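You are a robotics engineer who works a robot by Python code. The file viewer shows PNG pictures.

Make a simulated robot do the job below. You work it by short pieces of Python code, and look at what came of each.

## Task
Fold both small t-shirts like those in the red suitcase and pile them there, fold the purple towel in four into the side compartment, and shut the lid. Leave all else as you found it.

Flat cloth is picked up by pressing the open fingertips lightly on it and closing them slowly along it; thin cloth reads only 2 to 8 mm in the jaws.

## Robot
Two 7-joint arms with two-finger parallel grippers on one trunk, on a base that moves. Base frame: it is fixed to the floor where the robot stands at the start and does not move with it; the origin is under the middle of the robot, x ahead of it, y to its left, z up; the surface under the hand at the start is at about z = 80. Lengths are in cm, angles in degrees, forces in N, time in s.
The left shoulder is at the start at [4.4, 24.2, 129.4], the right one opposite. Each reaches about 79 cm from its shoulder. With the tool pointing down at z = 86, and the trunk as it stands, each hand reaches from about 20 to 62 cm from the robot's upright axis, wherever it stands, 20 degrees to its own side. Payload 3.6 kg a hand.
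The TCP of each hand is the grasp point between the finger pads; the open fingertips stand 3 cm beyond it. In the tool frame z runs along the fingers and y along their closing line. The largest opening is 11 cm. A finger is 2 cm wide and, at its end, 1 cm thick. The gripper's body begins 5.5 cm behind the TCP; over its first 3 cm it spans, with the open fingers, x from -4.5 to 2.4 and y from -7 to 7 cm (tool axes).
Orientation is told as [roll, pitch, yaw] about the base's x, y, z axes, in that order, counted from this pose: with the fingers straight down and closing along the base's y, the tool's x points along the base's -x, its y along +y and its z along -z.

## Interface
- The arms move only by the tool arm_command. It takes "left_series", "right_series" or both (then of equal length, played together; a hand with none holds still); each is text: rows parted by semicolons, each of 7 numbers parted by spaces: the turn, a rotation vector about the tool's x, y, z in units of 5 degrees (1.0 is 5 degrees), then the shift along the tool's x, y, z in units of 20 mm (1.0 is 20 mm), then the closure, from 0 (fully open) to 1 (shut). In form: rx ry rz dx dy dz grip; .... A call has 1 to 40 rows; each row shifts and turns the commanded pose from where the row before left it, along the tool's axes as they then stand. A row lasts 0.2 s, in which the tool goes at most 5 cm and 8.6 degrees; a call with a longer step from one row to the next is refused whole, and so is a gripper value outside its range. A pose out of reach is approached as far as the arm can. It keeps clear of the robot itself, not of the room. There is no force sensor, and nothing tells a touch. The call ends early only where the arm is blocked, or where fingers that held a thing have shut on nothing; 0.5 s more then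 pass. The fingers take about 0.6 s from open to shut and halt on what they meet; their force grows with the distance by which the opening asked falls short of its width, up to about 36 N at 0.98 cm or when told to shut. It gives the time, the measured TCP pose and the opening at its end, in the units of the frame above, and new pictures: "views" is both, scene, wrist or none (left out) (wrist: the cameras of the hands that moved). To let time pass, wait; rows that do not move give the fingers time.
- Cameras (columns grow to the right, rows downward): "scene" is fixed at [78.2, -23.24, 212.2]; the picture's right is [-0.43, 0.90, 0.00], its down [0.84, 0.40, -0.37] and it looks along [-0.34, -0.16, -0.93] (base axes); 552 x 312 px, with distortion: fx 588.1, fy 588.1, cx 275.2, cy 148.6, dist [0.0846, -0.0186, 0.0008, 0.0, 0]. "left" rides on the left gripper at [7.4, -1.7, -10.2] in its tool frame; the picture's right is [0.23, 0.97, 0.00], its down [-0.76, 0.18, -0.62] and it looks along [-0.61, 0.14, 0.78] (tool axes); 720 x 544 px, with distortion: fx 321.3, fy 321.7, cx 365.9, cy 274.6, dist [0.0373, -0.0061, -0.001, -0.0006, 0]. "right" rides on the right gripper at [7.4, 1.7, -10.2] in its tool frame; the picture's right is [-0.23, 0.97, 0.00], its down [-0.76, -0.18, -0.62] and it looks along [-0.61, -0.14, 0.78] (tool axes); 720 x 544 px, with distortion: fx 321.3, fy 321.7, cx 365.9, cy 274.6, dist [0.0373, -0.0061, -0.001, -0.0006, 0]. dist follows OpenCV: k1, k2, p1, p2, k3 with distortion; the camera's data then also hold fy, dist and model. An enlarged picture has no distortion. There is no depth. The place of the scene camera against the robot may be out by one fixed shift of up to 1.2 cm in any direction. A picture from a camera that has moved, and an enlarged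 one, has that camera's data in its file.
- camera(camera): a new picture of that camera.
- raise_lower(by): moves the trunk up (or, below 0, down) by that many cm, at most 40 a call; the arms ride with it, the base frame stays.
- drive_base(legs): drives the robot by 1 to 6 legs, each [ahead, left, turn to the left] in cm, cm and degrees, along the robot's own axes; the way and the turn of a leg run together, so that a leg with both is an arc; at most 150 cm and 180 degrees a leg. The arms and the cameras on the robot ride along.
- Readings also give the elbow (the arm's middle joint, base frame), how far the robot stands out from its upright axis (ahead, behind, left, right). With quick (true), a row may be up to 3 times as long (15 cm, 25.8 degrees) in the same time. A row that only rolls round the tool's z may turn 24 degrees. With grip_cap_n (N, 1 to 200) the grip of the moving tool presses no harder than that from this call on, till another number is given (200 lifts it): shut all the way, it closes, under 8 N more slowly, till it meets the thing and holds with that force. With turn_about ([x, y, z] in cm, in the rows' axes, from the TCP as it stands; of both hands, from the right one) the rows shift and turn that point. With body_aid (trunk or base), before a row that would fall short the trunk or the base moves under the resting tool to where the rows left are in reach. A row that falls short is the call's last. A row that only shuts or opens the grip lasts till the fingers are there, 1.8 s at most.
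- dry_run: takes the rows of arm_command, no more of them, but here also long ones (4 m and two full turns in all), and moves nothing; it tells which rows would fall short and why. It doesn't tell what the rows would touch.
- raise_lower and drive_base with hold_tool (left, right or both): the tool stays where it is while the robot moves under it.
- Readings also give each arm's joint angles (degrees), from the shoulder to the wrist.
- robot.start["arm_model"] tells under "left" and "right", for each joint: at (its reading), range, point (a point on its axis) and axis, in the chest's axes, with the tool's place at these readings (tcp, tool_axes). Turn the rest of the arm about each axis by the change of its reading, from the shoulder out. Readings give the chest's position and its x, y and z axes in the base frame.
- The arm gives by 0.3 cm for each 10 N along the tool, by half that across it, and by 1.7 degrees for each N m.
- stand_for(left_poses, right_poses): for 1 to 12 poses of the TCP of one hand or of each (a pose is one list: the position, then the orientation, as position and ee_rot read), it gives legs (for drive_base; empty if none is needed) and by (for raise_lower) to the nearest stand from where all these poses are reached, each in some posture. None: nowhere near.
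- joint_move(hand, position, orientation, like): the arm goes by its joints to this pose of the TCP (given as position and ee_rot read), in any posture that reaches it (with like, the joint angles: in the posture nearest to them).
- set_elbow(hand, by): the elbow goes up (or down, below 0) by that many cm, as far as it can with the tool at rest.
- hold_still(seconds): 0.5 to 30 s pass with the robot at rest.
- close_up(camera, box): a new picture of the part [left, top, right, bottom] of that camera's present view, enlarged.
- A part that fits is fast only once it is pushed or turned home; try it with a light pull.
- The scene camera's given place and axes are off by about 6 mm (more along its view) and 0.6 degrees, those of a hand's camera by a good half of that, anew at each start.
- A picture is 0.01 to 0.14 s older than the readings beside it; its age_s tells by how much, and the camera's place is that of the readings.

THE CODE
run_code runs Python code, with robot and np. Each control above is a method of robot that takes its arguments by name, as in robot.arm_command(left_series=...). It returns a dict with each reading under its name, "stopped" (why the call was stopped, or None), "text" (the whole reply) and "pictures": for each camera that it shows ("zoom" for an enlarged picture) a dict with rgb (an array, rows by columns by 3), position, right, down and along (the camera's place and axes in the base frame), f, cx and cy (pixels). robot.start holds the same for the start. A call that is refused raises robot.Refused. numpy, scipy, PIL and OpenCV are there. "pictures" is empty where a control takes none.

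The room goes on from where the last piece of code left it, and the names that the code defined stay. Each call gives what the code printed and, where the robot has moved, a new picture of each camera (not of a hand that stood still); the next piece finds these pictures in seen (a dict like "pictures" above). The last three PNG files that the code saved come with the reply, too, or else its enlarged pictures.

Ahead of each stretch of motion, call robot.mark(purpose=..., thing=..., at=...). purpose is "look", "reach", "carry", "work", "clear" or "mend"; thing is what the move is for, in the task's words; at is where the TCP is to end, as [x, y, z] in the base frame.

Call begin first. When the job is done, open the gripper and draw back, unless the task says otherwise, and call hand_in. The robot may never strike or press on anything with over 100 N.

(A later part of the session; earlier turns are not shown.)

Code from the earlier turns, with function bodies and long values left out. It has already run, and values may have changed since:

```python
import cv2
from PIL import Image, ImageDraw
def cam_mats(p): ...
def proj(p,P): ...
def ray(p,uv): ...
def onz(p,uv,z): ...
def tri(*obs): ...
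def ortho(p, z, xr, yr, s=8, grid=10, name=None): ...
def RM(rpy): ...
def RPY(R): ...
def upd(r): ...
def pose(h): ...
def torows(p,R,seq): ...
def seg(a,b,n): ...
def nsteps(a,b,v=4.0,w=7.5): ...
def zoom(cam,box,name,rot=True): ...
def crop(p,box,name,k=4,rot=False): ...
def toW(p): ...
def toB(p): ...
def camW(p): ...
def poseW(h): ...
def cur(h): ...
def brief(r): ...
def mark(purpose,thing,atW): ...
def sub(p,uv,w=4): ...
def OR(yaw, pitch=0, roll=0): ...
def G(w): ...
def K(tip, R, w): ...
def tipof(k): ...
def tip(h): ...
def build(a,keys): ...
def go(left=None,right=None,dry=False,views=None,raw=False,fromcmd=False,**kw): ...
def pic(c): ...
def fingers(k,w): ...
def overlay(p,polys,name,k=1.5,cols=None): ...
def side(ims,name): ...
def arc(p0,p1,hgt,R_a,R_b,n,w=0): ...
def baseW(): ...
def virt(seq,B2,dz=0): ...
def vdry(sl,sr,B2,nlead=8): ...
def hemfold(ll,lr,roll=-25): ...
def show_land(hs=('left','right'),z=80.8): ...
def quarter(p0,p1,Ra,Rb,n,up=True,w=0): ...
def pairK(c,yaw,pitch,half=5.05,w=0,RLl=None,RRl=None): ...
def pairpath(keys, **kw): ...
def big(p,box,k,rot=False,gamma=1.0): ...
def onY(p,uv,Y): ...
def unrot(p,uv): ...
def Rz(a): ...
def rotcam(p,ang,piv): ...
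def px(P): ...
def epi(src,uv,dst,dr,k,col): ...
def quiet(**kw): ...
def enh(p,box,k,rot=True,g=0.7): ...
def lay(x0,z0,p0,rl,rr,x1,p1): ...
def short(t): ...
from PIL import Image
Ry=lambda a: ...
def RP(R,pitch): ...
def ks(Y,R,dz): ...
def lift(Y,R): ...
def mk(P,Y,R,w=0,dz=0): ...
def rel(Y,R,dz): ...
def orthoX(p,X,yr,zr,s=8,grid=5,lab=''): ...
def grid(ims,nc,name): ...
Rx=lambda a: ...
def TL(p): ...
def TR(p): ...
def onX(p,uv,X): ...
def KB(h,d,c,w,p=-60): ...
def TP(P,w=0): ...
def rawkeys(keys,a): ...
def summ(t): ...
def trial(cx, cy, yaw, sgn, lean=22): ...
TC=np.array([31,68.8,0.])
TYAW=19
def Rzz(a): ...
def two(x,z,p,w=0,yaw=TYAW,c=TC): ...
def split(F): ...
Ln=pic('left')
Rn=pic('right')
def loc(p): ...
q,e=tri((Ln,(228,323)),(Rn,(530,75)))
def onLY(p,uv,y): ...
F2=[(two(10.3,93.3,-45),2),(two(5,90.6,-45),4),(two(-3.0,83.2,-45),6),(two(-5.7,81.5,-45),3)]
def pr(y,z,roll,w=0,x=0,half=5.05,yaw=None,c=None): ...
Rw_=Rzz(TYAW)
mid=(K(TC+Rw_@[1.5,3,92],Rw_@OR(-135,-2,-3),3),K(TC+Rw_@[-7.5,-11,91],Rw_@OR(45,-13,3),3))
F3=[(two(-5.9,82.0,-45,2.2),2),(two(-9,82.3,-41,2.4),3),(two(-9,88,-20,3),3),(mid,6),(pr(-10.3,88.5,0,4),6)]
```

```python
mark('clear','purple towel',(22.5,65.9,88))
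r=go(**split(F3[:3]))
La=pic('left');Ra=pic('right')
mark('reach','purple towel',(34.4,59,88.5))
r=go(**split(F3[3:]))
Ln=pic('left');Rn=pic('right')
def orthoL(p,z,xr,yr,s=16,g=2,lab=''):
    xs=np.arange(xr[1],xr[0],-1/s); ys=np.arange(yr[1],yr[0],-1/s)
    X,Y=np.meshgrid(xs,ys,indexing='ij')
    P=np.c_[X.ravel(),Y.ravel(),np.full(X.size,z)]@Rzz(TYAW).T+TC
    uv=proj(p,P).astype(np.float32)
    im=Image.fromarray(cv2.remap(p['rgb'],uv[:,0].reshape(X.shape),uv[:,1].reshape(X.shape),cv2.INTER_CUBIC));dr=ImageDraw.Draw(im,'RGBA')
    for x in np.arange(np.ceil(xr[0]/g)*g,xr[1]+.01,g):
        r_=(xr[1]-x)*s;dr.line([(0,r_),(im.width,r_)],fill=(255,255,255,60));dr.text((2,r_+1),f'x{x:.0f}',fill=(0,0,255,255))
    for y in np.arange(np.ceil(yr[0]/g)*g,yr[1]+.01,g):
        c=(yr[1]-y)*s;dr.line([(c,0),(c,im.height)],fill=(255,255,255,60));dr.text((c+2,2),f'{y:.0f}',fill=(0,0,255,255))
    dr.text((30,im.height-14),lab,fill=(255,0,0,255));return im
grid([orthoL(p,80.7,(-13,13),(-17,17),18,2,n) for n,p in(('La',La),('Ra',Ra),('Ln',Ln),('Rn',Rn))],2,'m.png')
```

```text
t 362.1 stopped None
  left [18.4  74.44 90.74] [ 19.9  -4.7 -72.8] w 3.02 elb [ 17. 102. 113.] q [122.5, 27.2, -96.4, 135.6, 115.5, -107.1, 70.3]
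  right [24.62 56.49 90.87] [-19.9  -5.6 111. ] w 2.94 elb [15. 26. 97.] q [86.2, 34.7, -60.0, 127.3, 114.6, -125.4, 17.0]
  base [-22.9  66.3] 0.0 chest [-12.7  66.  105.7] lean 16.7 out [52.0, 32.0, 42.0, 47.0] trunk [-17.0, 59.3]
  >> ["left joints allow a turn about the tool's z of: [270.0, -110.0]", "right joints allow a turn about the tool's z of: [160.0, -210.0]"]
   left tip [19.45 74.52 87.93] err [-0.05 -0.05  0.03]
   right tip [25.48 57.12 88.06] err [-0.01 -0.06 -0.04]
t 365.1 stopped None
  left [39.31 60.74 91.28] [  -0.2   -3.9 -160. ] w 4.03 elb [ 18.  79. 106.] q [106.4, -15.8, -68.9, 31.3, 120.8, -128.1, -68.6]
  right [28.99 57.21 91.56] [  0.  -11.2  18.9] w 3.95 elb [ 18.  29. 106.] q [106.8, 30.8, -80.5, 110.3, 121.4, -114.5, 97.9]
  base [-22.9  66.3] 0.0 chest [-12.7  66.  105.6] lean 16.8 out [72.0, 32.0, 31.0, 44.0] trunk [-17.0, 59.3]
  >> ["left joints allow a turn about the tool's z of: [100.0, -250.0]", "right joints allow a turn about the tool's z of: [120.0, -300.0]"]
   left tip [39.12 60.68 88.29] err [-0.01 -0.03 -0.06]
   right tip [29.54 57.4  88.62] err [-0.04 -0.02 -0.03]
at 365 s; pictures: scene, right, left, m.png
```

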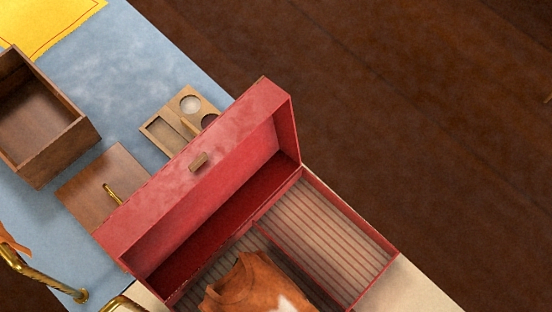

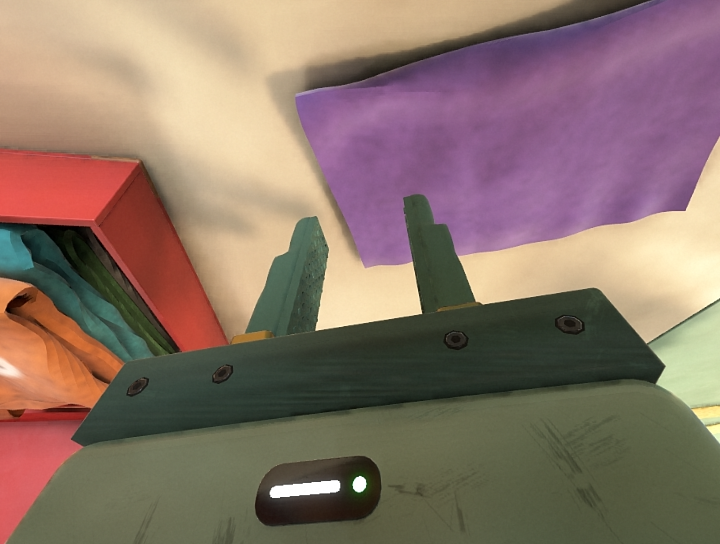

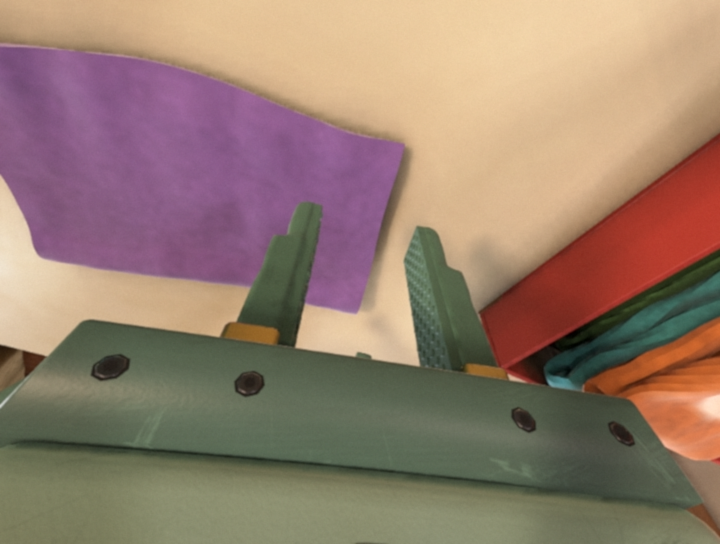

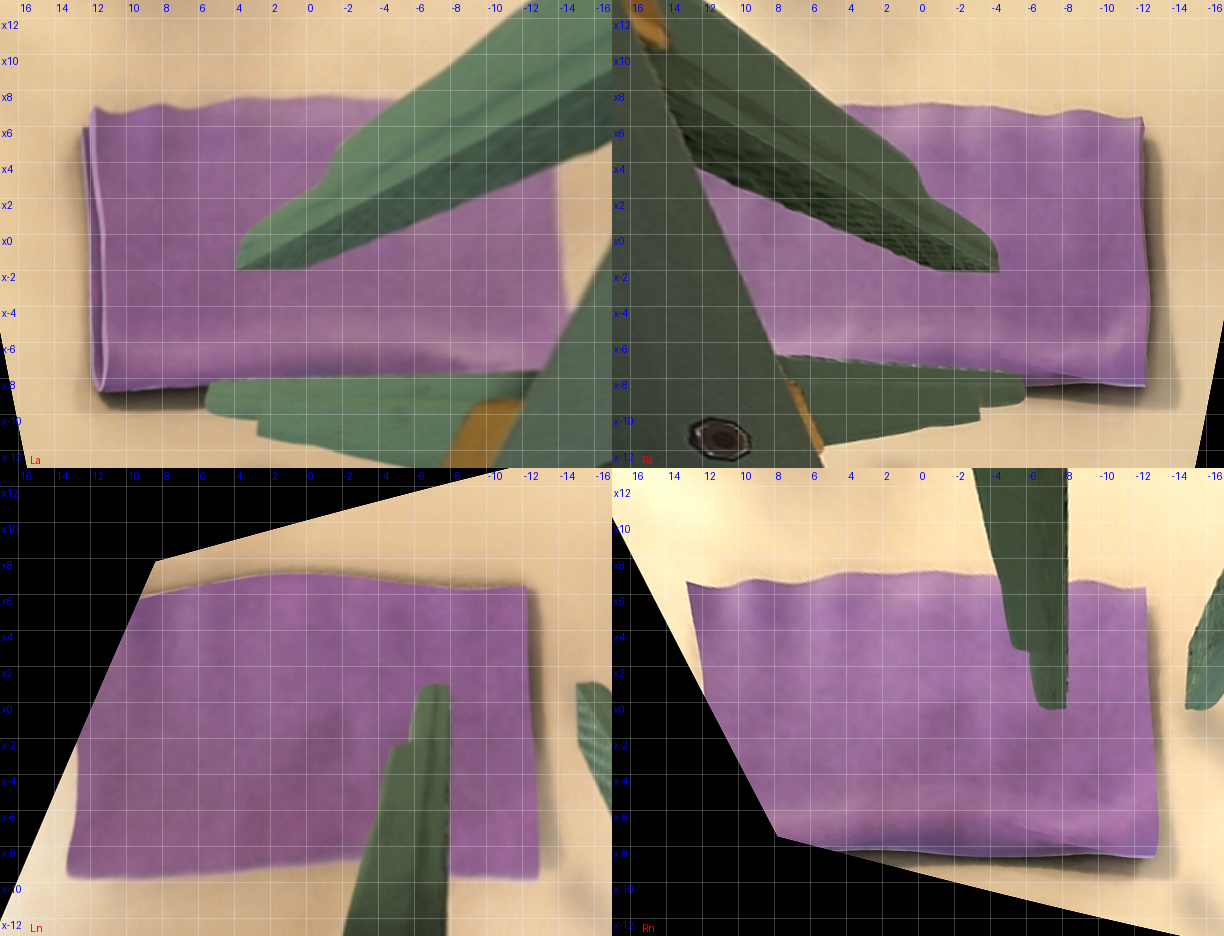

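```python
TC=TC+Rzz(TYAW)@[-1.1,-0.15,0];TYAW=20.3
G1=[(pr(-11.0,83,-6,4.2),3),(pr(-11.0,80.3,-7,4.2),4)]
G2=[(pr(-9.45,80.35,-7,1.1),7),(pr(-9.45,80.35,-7,0),2),(pr(-9.45,80.35,-7,0),1)]
def foldrows(y0,y1,z0,z1,h,r0,r1,n):
    out=[]
    for k in range(1,n+1):
        t=k/n;s=(1-np.cos(np.pi*t))/2
        out.append((pr(y0+(y1-y0)*s,z0+(z1-z0)*s+h*np.sin(np.pi*t),r0+(r1-r0)*t),1))
    return out
G3=foldrows(-9.45,8.8,80.35,82.5,6.3,-7,25,14)
G4=[(pr(9.3,82.4,25,2.5),2),(pr(13.5,82.6,22,2.5),2),(pr(13,88,12,2.5),2)]
print(summ(quiet(**split(G1+G2+G3+G4))))
print(robot.start['arm_model']['left']['joints'][1] if 'joints' in robot.start['arm_model']['left'] else robot.start['arm_model']['left'].keys())
```

```text
left row 3, 7  joint 2 at its end (1 is at the shoulder) 1.7
dict_keys(['at', 'range', 'point', 'axis', 'slides', 'tcp', 'tool_axes'])
at 365 s; pictures: scene
```

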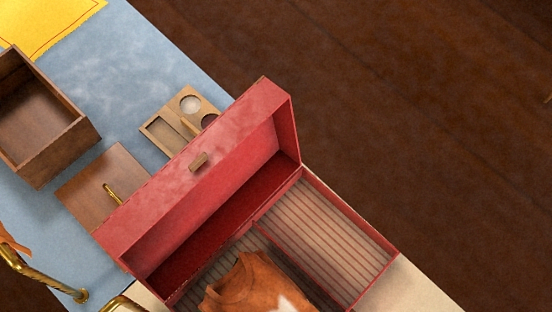

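```python
print(robot.start['arm_model']['left']['range'])
def mkpr(lp,rp,lyaw=-179):
    def pr(y,z,roll,w=0,x=0,half=5.05,rollL=None):
        Rw_=Rzz(TYAW)
        return K(TC+Rw_@[x+half,y,z-.15],Rw_@OR(lyaw,lp,-(roll if rollL is None else rollL)),w),K(TC+Rw_@[x-half,y,z+.15],Rw_@OR(0,rp,-roll),w)
    return pr
def plan(lean):
    G1=[(pr(-11.0,84,lean/2,4.2),3),(pr(-11.0,80.3,lean,4.2),4)]
    G2=[(pr(-9.45,80.35,lean,1.1),7),(pr(-9.45,80.35,lean,0),2),(pr(-9.45,80.35,lean,0),1)]
    G3=foldrows(-9.45,8.8,80.35,82.5,6.3,lean,25,14)
    G4=[(pr(9.3,82.4,25,2.5),2),(pr(13.5,82.6,22,2.5),2),(pr(13,88,12,2.5),2)]
    return G1,G2,G3,G4
for lp,rp,lean in [(4,-11,-4),(1,-11,-7),(1,-13,-6),(-1,-13,-7),(-2,-15,-7),(0,-12,-5)]:
    pr=mkpr(lp,rp);G1,G2,G3,G4=plan(lean)
    print(lp,rp,lean,summ(quiet(**split(G1+G2+G3+G4))))
```

```text
[[-66.0, 170.0], [-23.0, 147.0], [-147.0, 147.0], [2.0, 144.0], [-164.0, 164.0], [-164.0, 164.0], [-172.0, 172.0]]
4 -11 -4 every row is in reach
1 -11 -7 left row 7  joint 2 at its end (1 is at the shoulder) 0.9
1 -13 -6 every row is in reach
-1 -13 -7 every row is in reach
-2 -15 -7 every row is in reach
0 -12 -5 every row is in reach
at 365 s; pictures: scene
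```

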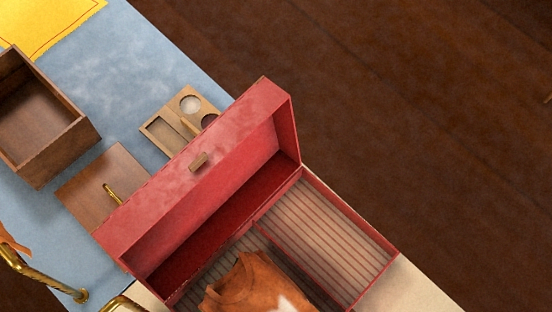

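```python
pr=mkpr(1,-13);G1,G2,G3,G4=plan(-6)
mark('reach','purple towel',TC+Rzz(TYAW)@[0,-11,80.3])
r=go(**split(G1))
ZL=camW(zoom('left',[250,110,490,350],'zl.png',rot=False));ZR=camW(zoom('right',[240,100,480,340],'zr.png',rot=False))
```

```text
t 367.1 stopped None
  left [38.56 59.51 83.33] [  -6.    -0.8 -158.8] w 4.03 elb [ 16.  75. 104.] q [103.3, -23.7, -89.5, 19.5, 123.1, -114.4, -78.2]
  right [28.55 55.77 83.6 ] [  6.1 -13.2  19.2] w 4.13 elb [15. 26. 98.] q [90.2, 37.0, -76.3, 114.3, 104.7, -104.1, 87.8]
  base [-22.9  66.3] 0.0 chest [-12.8  66.1 105.7] lean 16.7 out [71.0, 32.0, 31.0, 47.0] trunk [-17.0, 59.3]
  >> ["left joints allow a turn about the tool's z of: [90.0, -250.0]", "right joints allow a turn about the tool's z of: [90.0, -270.0]"]
   left tip [38.41 59.79 80.35] err [-0.16  0.05  0.2 ]
   right tip [29.09 56.3  80.7 ] err [0.   0.06 0.25]
at 367 s; pictures: scene, right, left, zl.png, zr.png
```

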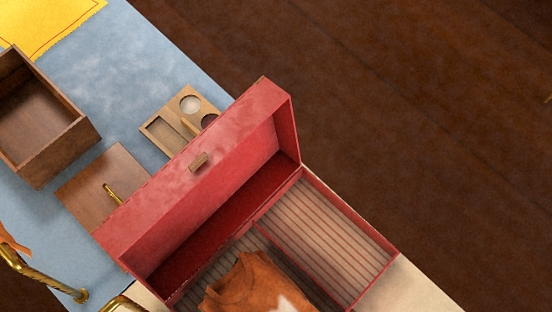

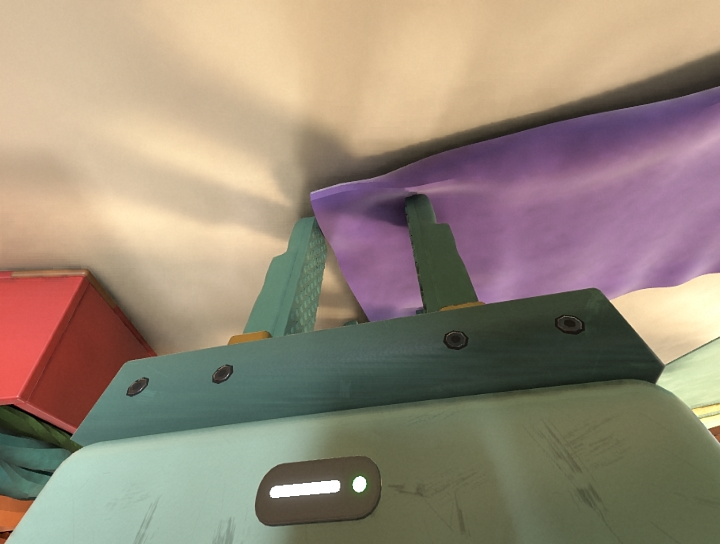

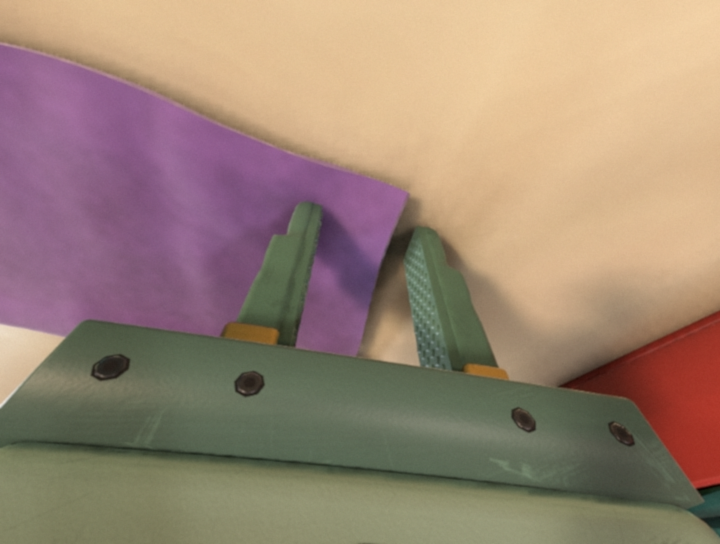

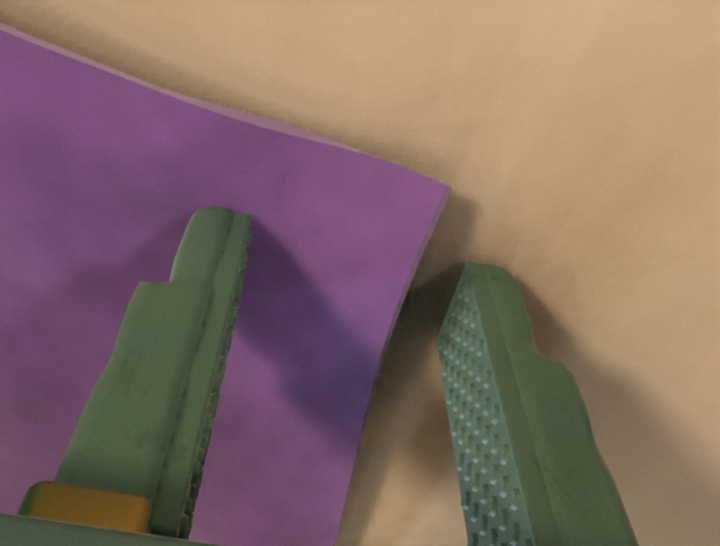

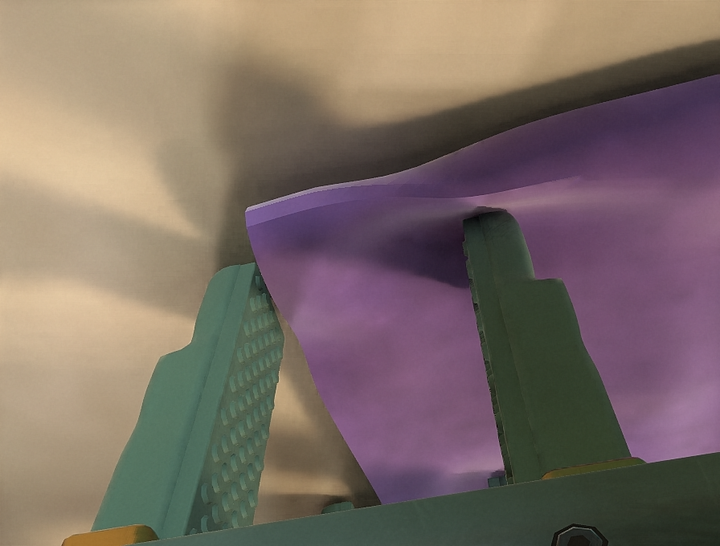

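```python
r=go(**split(G2),fromcmd=True)
ZL=camW(zoom('left',[250,110,490,350],'zl.png',rot=False));ZR=camW(zoom('right',[240,100,480,340],'zr.png',rot=False))
```

```text
t 370.0 stopped None
  left [38.1  60.88 83.4 ] [  -6.3   -0.6 -158.7] w 0.91 elb [ 18.  79. 103.] q [103.3, -15.9, -89.6, 34.0, 124.1, -115.5, -70.7]
  right [28.08 57.2  83.71] [  6.1 -13.   18.7] w 0.78 elb [16. 27. 98.] q [91.0, 34.7, -77.3, 114.1, 104.8, -104.6, 90.7]
  base [-22.9  66.3] 0.0 chest [-12.8  66.1 105.7] lean 16.7 out [70.0, 32.0, 31.0, 46.0] trunk [-17.0, 59.3]
  >> ["left joints allow a turn about the tool's z of: [100.0, -250.0]", "right joints allow a turn about the tool's z of: [80.0, -270.0]"]
   left tip [37.95 61.18 80.42] err [-0.07 -0.01  0.22]
   right tip [28.62 57.71 80.8 ] err [0.07 0.03 0.3 ]
at 370 s; pictures: scene, right, left, zl.png, zr.png
```

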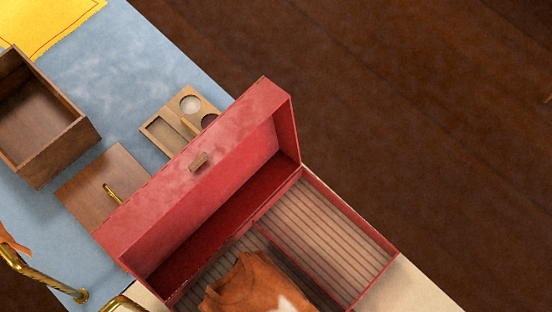

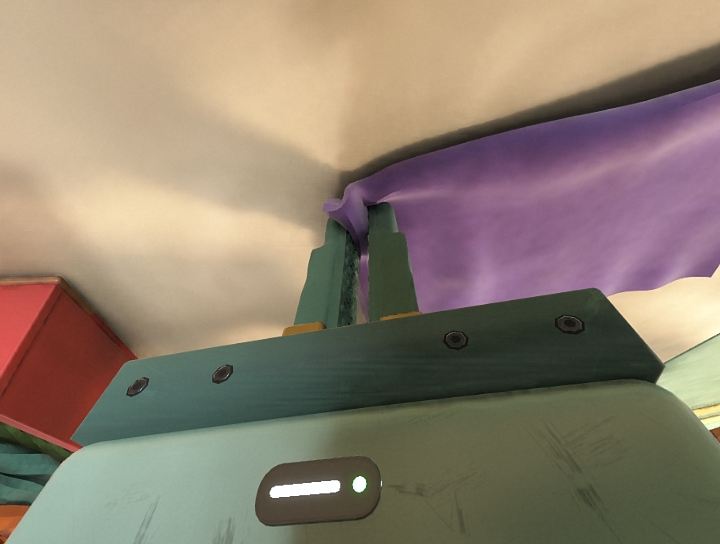

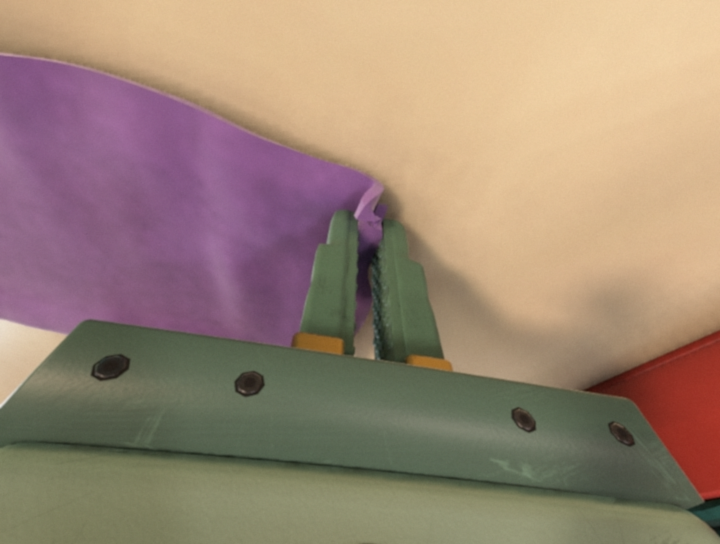

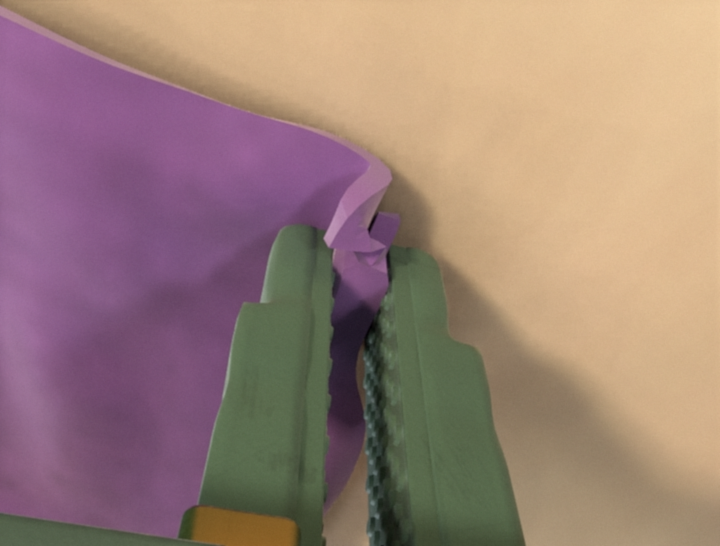

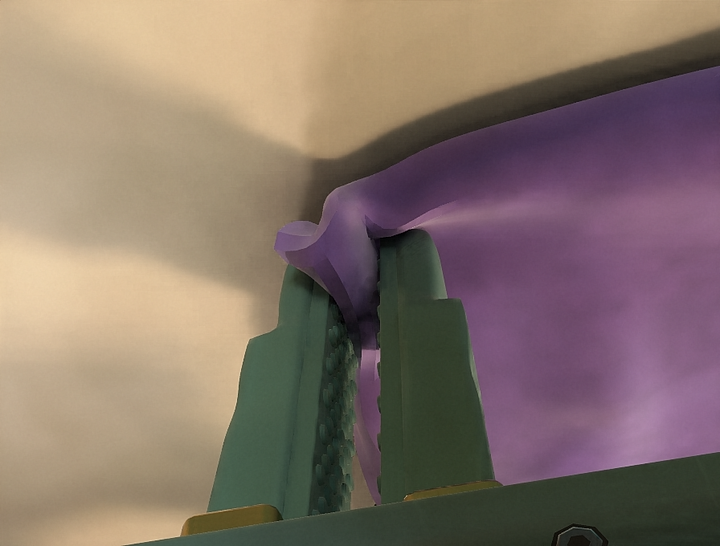

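```python
G3=foldrows(-9.45,8.4,80.35,82.6,6.3,-6,25,14)
mark('work','purple towel',TC+Rzz(TYAW)@[0,8.4,82.6])
r=go(**split(G3),fromcmd=True)
Ln=pic('left');Rn=pic('right')
grid([orthoL(p,z,(-11,11),(-5,17),24,2,f'{n} {z}') for z in (80.4,81.8) for n,p in(('Ln',Ln),('Rn',Rn))],2,'m.png')
```

```text
t 373.7 stopped None
  left [31.42 79.14 85.19] [  24.9   -1.3 -159.4] w 0.85 elb [ 12. 110.  99.] q [89.4, 44.2, -72.6, 107.6, 110.7, -88.2, -73.3]
  right [21.28 75.41 85.29] [-25.9 -11.6  26.1] w 0.7 elb [ 18.  53. 109.] q [115.1, -16.0, -102.3, 89.0, 125.1, -122.8, 123.4]
  base [-22.9  66.3] 0.0 chest [-12.7  66.1 105.7] lean 16.7 out [62.0, 32.0, 51.0, 31.0] trunk [-17.0, 59.3]
  >> ["left joints allow a turn about the tool's z of: [100.0, -280.0]", "right joints allow a turn about the tool's z of: [60.0, -320.0]"]
   left tip [31.8  77.94 82.47] err [-0.03  0.01  0.02]
   right tip [22.35 74.47 82.65] err [-0.01  0.05 -0.1 ]
at 374 s; pictures: scene, right, left, m.png
```

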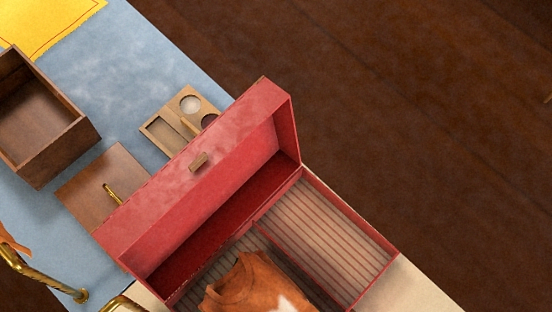

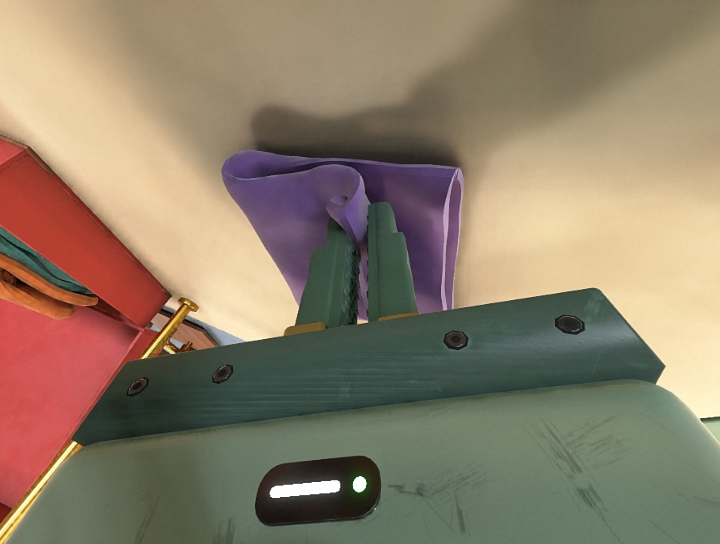

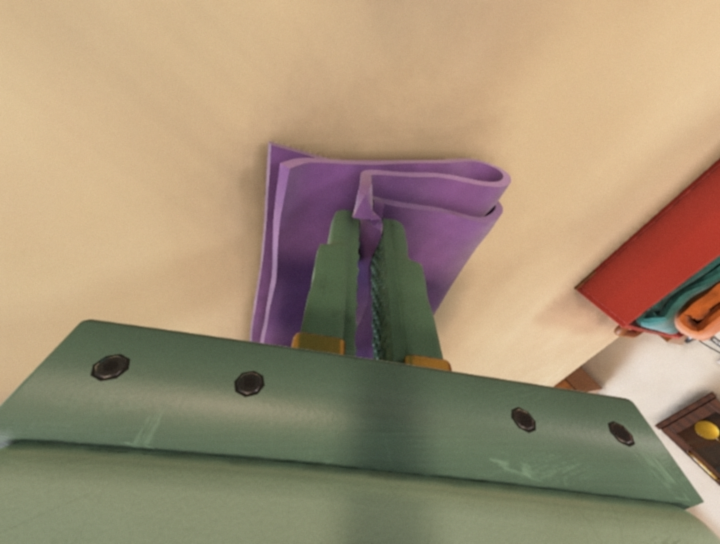

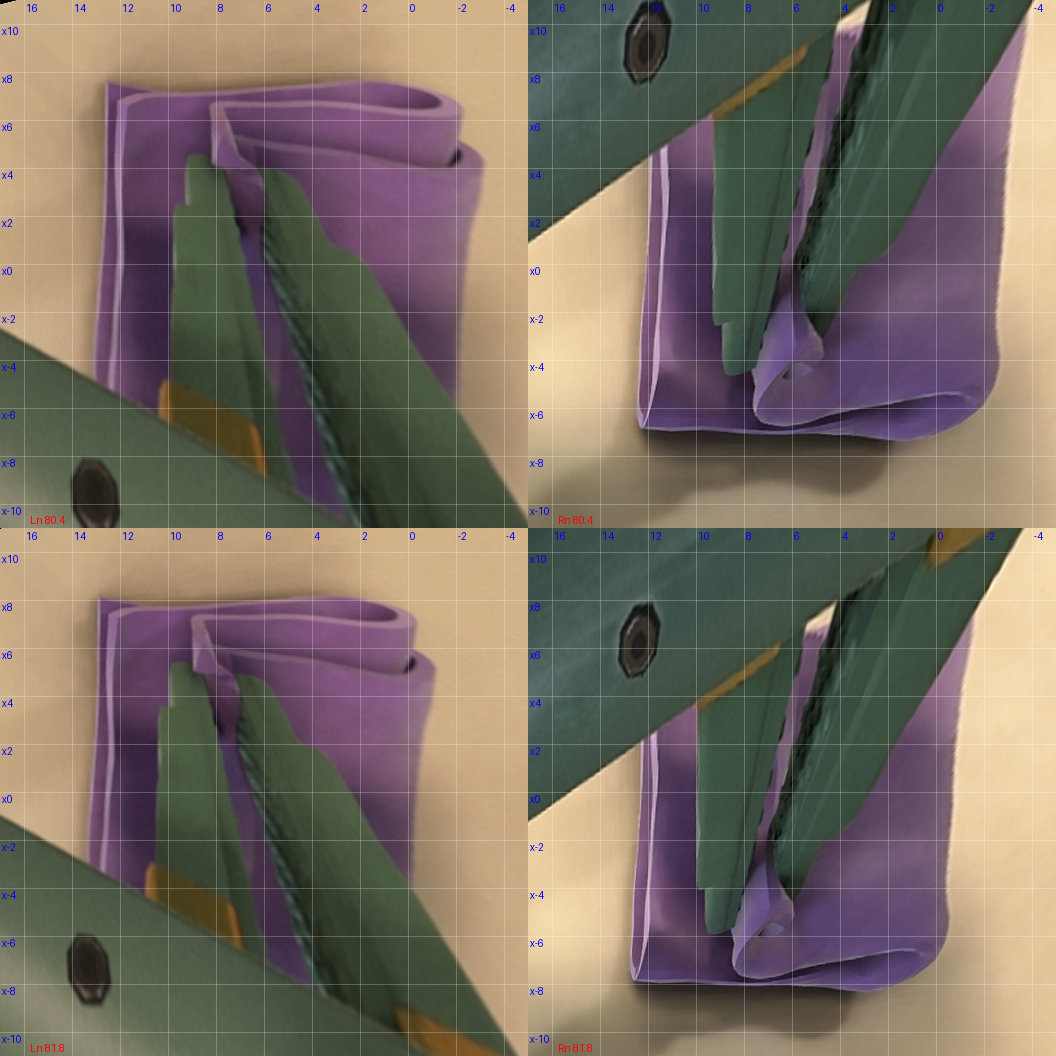

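```python
G4=[(pr(8.8,82.3,25,0),1),(pr(9.4,82.3,25,2.4),3),(pr(13.3,82.4,22,2.4),5),(pr(12.5,89,10,3),3)]
print(summ(quiet(**split(G4))))
mark('clear','purple towel',TC+Rzz(TYAW)@[0,12.5,89])
r=go(**split(G4))
Ln=pic('left');Rn=pic('right')
grid([orthoL(p,z,(-11,11),(-5,17),24,2,f'{n} {z}') for z in (80.4,81.8) for n,p in(('Ln',Ln),('Rn',Rn))],2,'m.png')
```

```text
every row is in reach
t 376.7 stopped None
  left [30.29 82.33 91.88] [  10.    -1.1 -158.6] w 2.96 elb [ 14. 109. 106.] q [106.3, 42.5, -79.5, 105.4, 129.9, -109.7, -60.2]
  right [20.16 78.47 92.07] [-10.1 -12.8  22.7] w 3.01 elb [ 19.  51. 110.] q [116.4, -11.6, -88.7, 91.1, 126.1, -119.9, 121.7]
  base [-22.9  66.3] 0.1 chest [-12.8  66.1 105.7] lean 16.7 out [62.0, 32.0, 50.0, 30.0] trunk [-17.0, 59.3]
  >> ["left joints allow a turn about the tool's z of: [140.0, -270.0]", "right joints allow a turn about the tool's z of: [90.0, -320.0]"]
   left tip [30.43 81.82 88.93] err [0.02 0.05 0.08]
   right tip [20.96 78.24 89.19] err [ 0.03 -0.03  0.04]
at 377 s; pictures: scene, right, left, m.png
```

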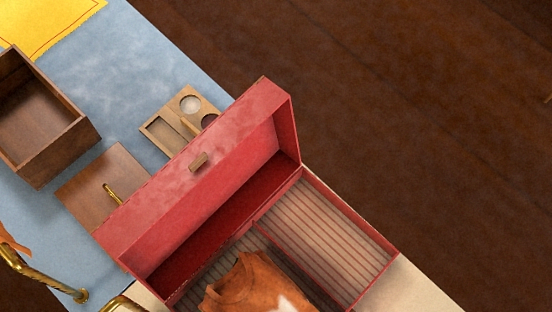

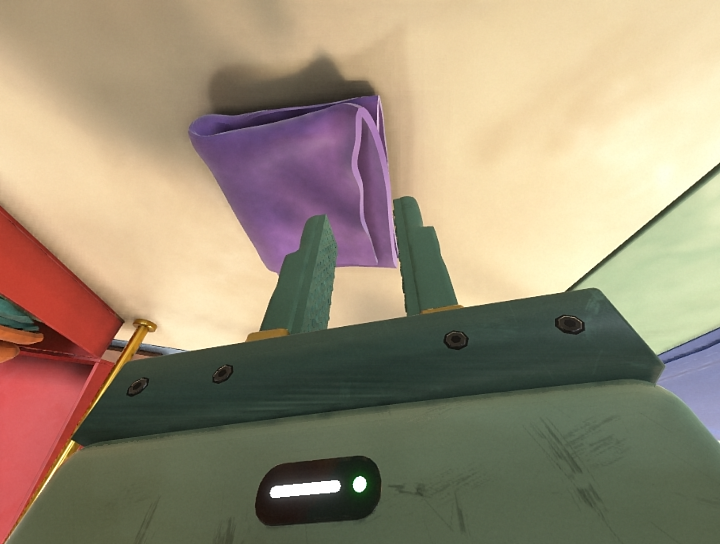

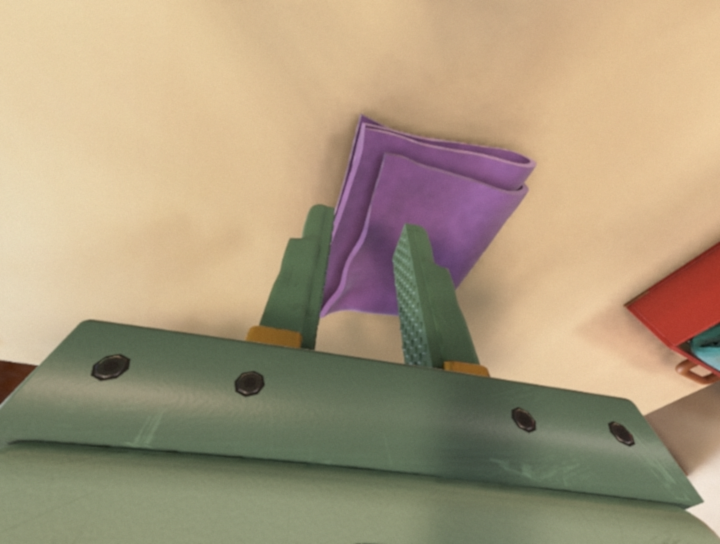

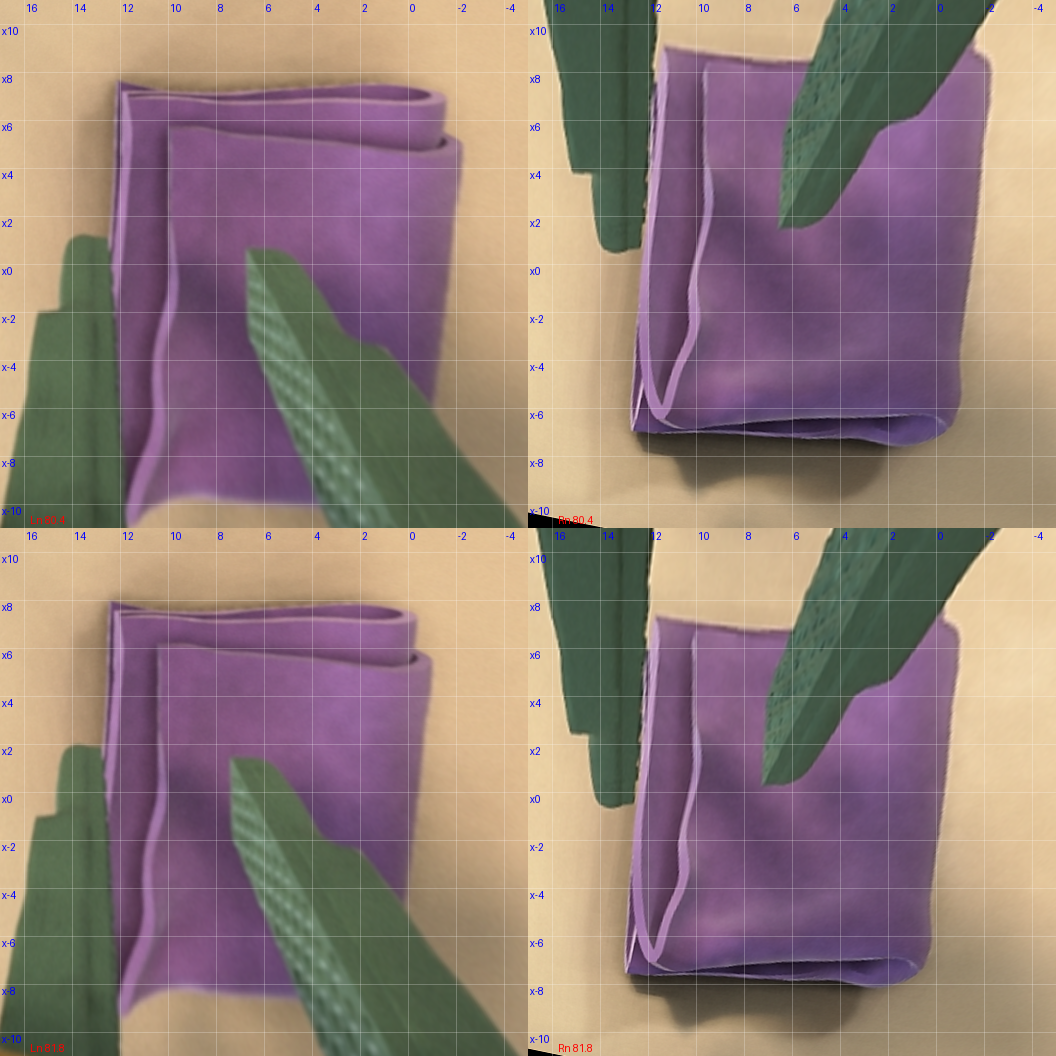

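```python
ZT=camW(zoom('scene',[160,135,250,186],'zt.png',rot=False))
ZC=camW(zoom('scene',[215,150,415,312],'zc.png',rot=False))
side([ortho(ZT,114.5,(62,80),(13,33),30,2),ortho(ZC,86.7,(30,64),(-2,24),16,2)],'o.png')
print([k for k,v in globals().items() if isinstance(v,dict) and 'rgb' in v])
```

```text
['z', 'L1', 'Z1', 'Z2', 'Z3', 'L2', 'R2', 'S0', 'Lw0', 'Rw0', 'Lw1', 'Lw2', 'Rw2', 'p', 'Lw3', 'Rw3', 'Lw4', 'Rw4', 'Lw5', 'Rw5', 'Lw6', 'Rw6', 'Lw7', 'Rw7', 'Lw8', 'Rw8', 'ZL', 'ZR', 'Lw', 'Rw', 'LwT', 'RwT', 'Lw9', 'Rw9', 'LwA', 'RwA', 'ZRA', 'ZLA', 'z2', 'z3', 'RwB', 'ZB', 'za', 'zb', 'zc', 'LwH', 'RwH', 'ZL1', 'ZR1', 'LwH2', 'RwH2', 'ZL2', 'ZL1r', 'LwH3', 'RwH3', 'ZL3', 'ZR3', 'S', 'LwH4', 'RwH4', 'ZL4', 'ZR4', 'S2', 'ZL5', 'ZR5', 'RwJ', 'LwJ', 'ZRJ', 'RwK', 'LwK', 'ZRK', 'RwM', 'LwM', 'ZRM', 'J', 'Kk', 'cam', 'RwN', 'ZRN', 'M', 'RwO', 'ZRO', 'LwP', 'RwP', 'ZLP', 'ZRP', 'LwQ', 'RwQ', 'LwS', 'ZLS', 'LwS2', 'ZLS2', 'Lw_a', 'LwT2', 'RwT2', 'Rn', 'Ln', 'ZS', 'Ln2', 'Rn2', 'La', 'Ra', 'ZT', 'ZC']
at 377 s; pictures: zt.png, zc.png, o.png
```

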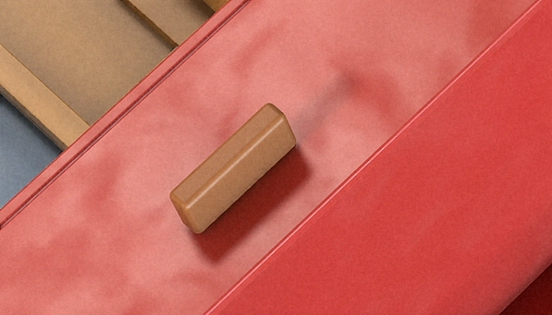

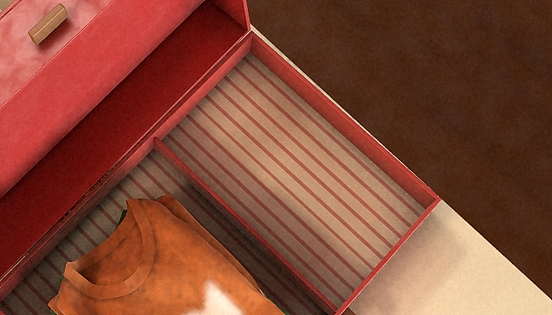

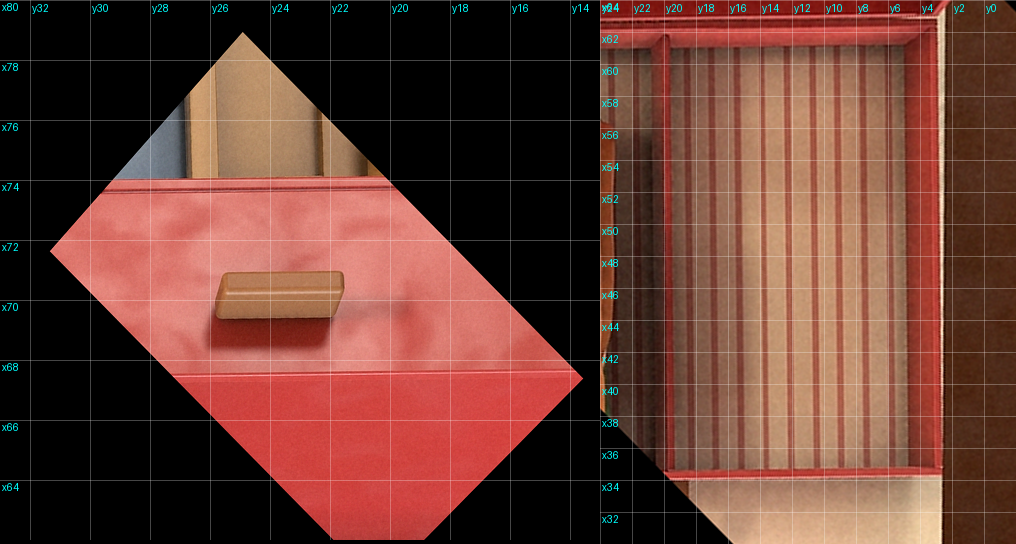

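```python
H=np.array([60.7,86.8])
def tabpt(th,rad=30.0,back=2.4):
    t=np.radians(th);u=np.array([-np.cos(t),np.sin(t)]);n=np.array([np.sin(t),np.cos(t)])
    return H+rad*u+back*n
def lidkey(th,pitch,yaw=180,w=0,Y=22.5,s=0.6,**k):
    R=OR(yaw,pitch);q=tabpt(th,**k);return K(np.array([q[0],Y,q[1]])+s*R[:,2],R,w)
print(tabpt(100),tabpt(0))
def vq(sr,B2,n0=6):
    sr=virt(sr,B2);return summ(quiet(right=seg(cur('right'),sr[0],n0)+sr[1:],raw=True))
for B2 in [(-22.8,41,0),(-23.3,41,10),(-23.5,41,15)]:
  for p0 in (-66,-76):
    sr=[K((40,10.3,102),OR(90,-35),0),K((55,10.3,94),OR(90,-40),0),K((49,10.3,88),OR(90,-32),0),K((43.5,10.3,83),OR(90,-25),0),K((40,10.3,95),OR(90,-30),0),K((45,15,108),OR(120,-50),0),K((52,20,115),OR(150,-60),0),K((60,22.5,118),OR(180,p0),0)]
    sr+=[lidkey(th,p) for th,p in [(100,p0),(85,-65),(70,-60),(55,-53),(40,-45),(25,-38),(10,-33),(0,-30)]]
    print(B2,p0,vq(sr,B2))
```

```text
[ 68.27 115.93] [30.7 89.2]
(-22.8, 41, 0) -66 right row 14  the arm is stretched 2.7
(-22.8, 41, 0) -76 every row is in reach
(-23.3, 41, 10) -66 every row is in reach
(-23.3, 41, 10) -76 every row is in reach
(-23.5, 41, 15) -66 every row is in reach
(-23.5, 41, 15) -76 every row is in reach
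at 377 s; pictures: scene
```

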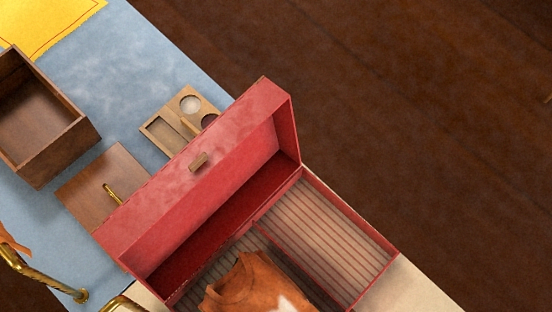

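```python
Rw_=Rzz(TYAW)
def rk(x,y,z,p,w,roll=4): return K(TC+Rw_@[x,y,z],Rw_@Ry(p)@OR(90,0,roll),w)
P=np.array([-4.05,81.4])
def pinch(w,a,wcmd=None):
    c=P-w/2*np.array([np.cos(np.radians(a)),np.sin(np.radians(a))]);return rk(c[0],6.2,c[1],-a,w if wcmd is None else wcmd)
k0=pinch(4.6,15)
kr=[(K(TC+Rw_@[-7,8,89],Rw_@OR(45,-14,2),4),6),(rk(-7.2,6.2,85.5,-15,4.6),6)]
kl=[(K((29,92,97),OR(-150,-15,0),3),6),(K((29,95,100),OR(-145,-22,0),3),4)]
H1=[(k0,4)]
H2=[(pinch(3.5,18),3),(pinch(2.5,23),3),(pinch(1.7,28),2),(pinch(1.7,28,0),2)]
print(summ(quiet(left=kl,right=kr+H1+H2)))
```

```text
every row is in reach
at 377 s; pictures: scene
```

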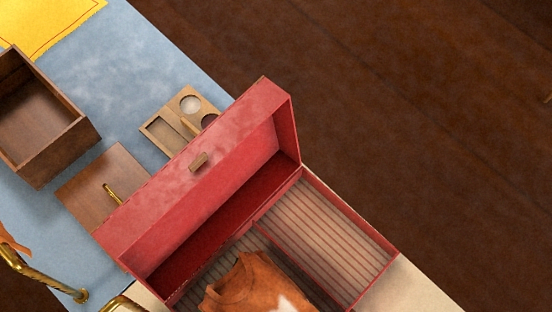

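```python
mark('reach','purple towel',tipof(k0))
r=go(left=kl,right=kr+H1)
ZR=camW(zoom('right',[220,70,520,340],'zr.png',rot=False))
```

```text
t 380.5 stopped None
  left [ 27.93  94.98 102.74] [  13.    17.8 -143. ] w 2.96 elb [  5. 117. 110.] q [122.0, 63.0, -77.8, 118.8, 131.1, -119.4, -49.2]
  right [21.27 71.45 83.95] [-14.9  -3.7 111.1] w 4.69 elb [18. 42. 92.] q [79.7, 5.9, -70.7, 111.4, 104.5, -133.8, 31.0]
  base [-22.9  66.3] 0.0 chest [-12.8  66.1 105.7] lean 16.7 out [54.0, 32.0, 58.0, 32.0] trunk [-17.0, 59.3]
  >> ["left joints allow a turn about the tool's z of: [150.0, -240.0]", "right joints allow a turn about the tool's z of: [140.0, -210.0]"]
   left tip [29.05 94.98 99.96] err [ 0.05 -0.02 -0.04]
   right tip [21.92 71.9  81.06] err [-0.05 -0.04  0.25]
at 380 s; pictures: scene, right, left, zr.png
```

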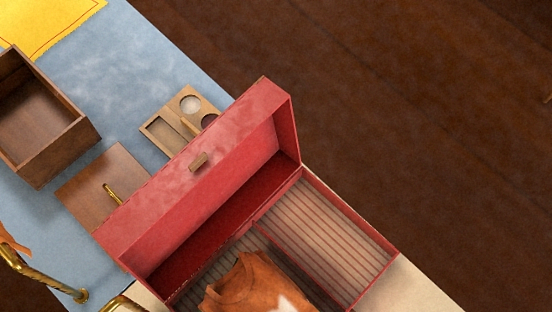

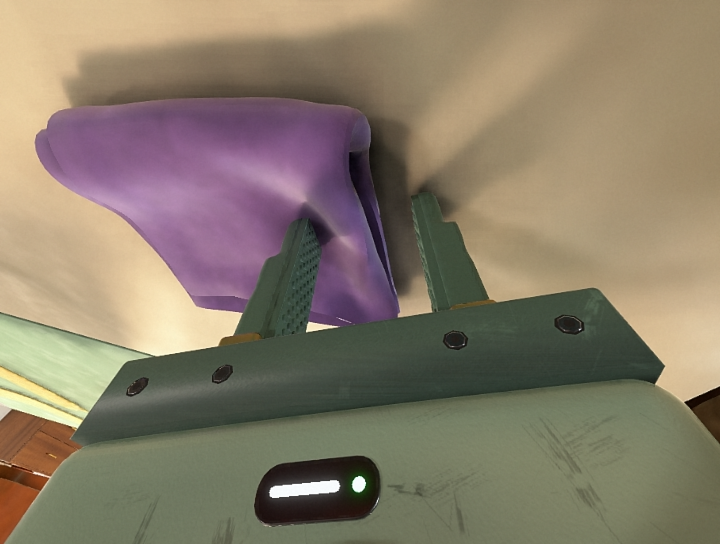

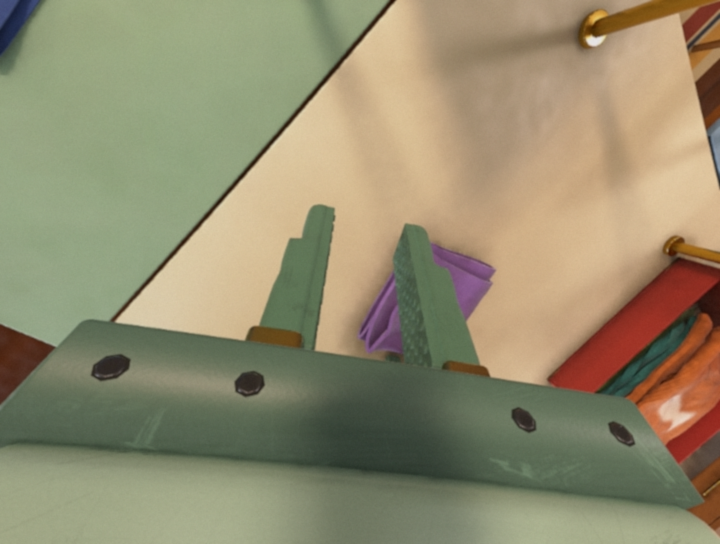

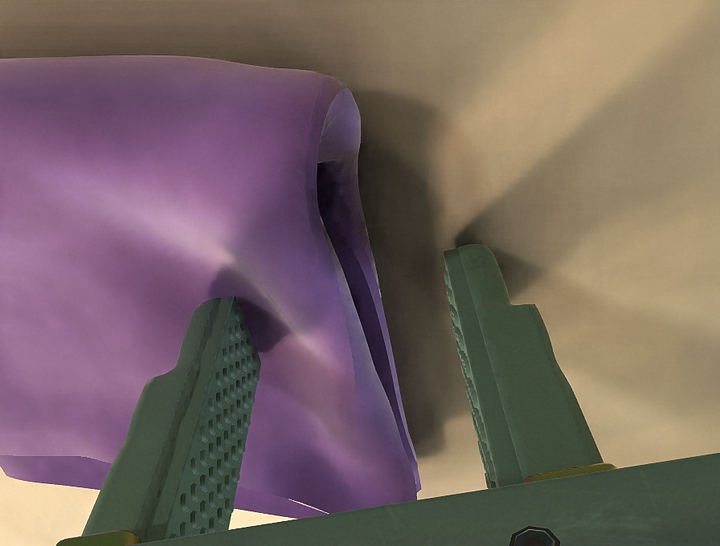

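```python
H2=[(pinch(3.3,18),3),(pinch(2.3,23),3),(pinch(1.4,28),3),(pinch(1.4,28,0),2)]
r=go(right=H2,fromcmd=True)
ZR=camW(zoom('right',[220,70,520,340],'zr.png',rot=False))
ZL=camW(zoom('left',[320,220,520,370],'zl.png',rot=False))
```

```text
t 383.5 stopped None
  left [ 27.93  95.   102.75] [  13.1   17.8 -143. ] w 2.96 elb [  5. 117. 110.] q [122.1, 63.0, -77.8, 118.8, 131.2, -119.5, -49.2]
  right [22.18 71.82 83.88] [-28.2  -3.6 112.2] w 0.88 elb [16. 41. 89.] q [73.4, 6.8, -70.3, 117.9, 85.8, -132.4, 26.8]
  base [-22.9  66.3] 0.0 chest [-12.8  66.1 105.7] lean 16.7 out [54.0, 32.0, 58.0, 32.0] trunk [-17.0, 59.3]
  >> ["right joints allow a turn about the tool's z of: [160.0, -200.0]"]
   right tip [23.43 72.51 81.24] err [-0.05  0.01  0.17]
at 384 s; pictures: scene, right, zr.png, zl.png
```

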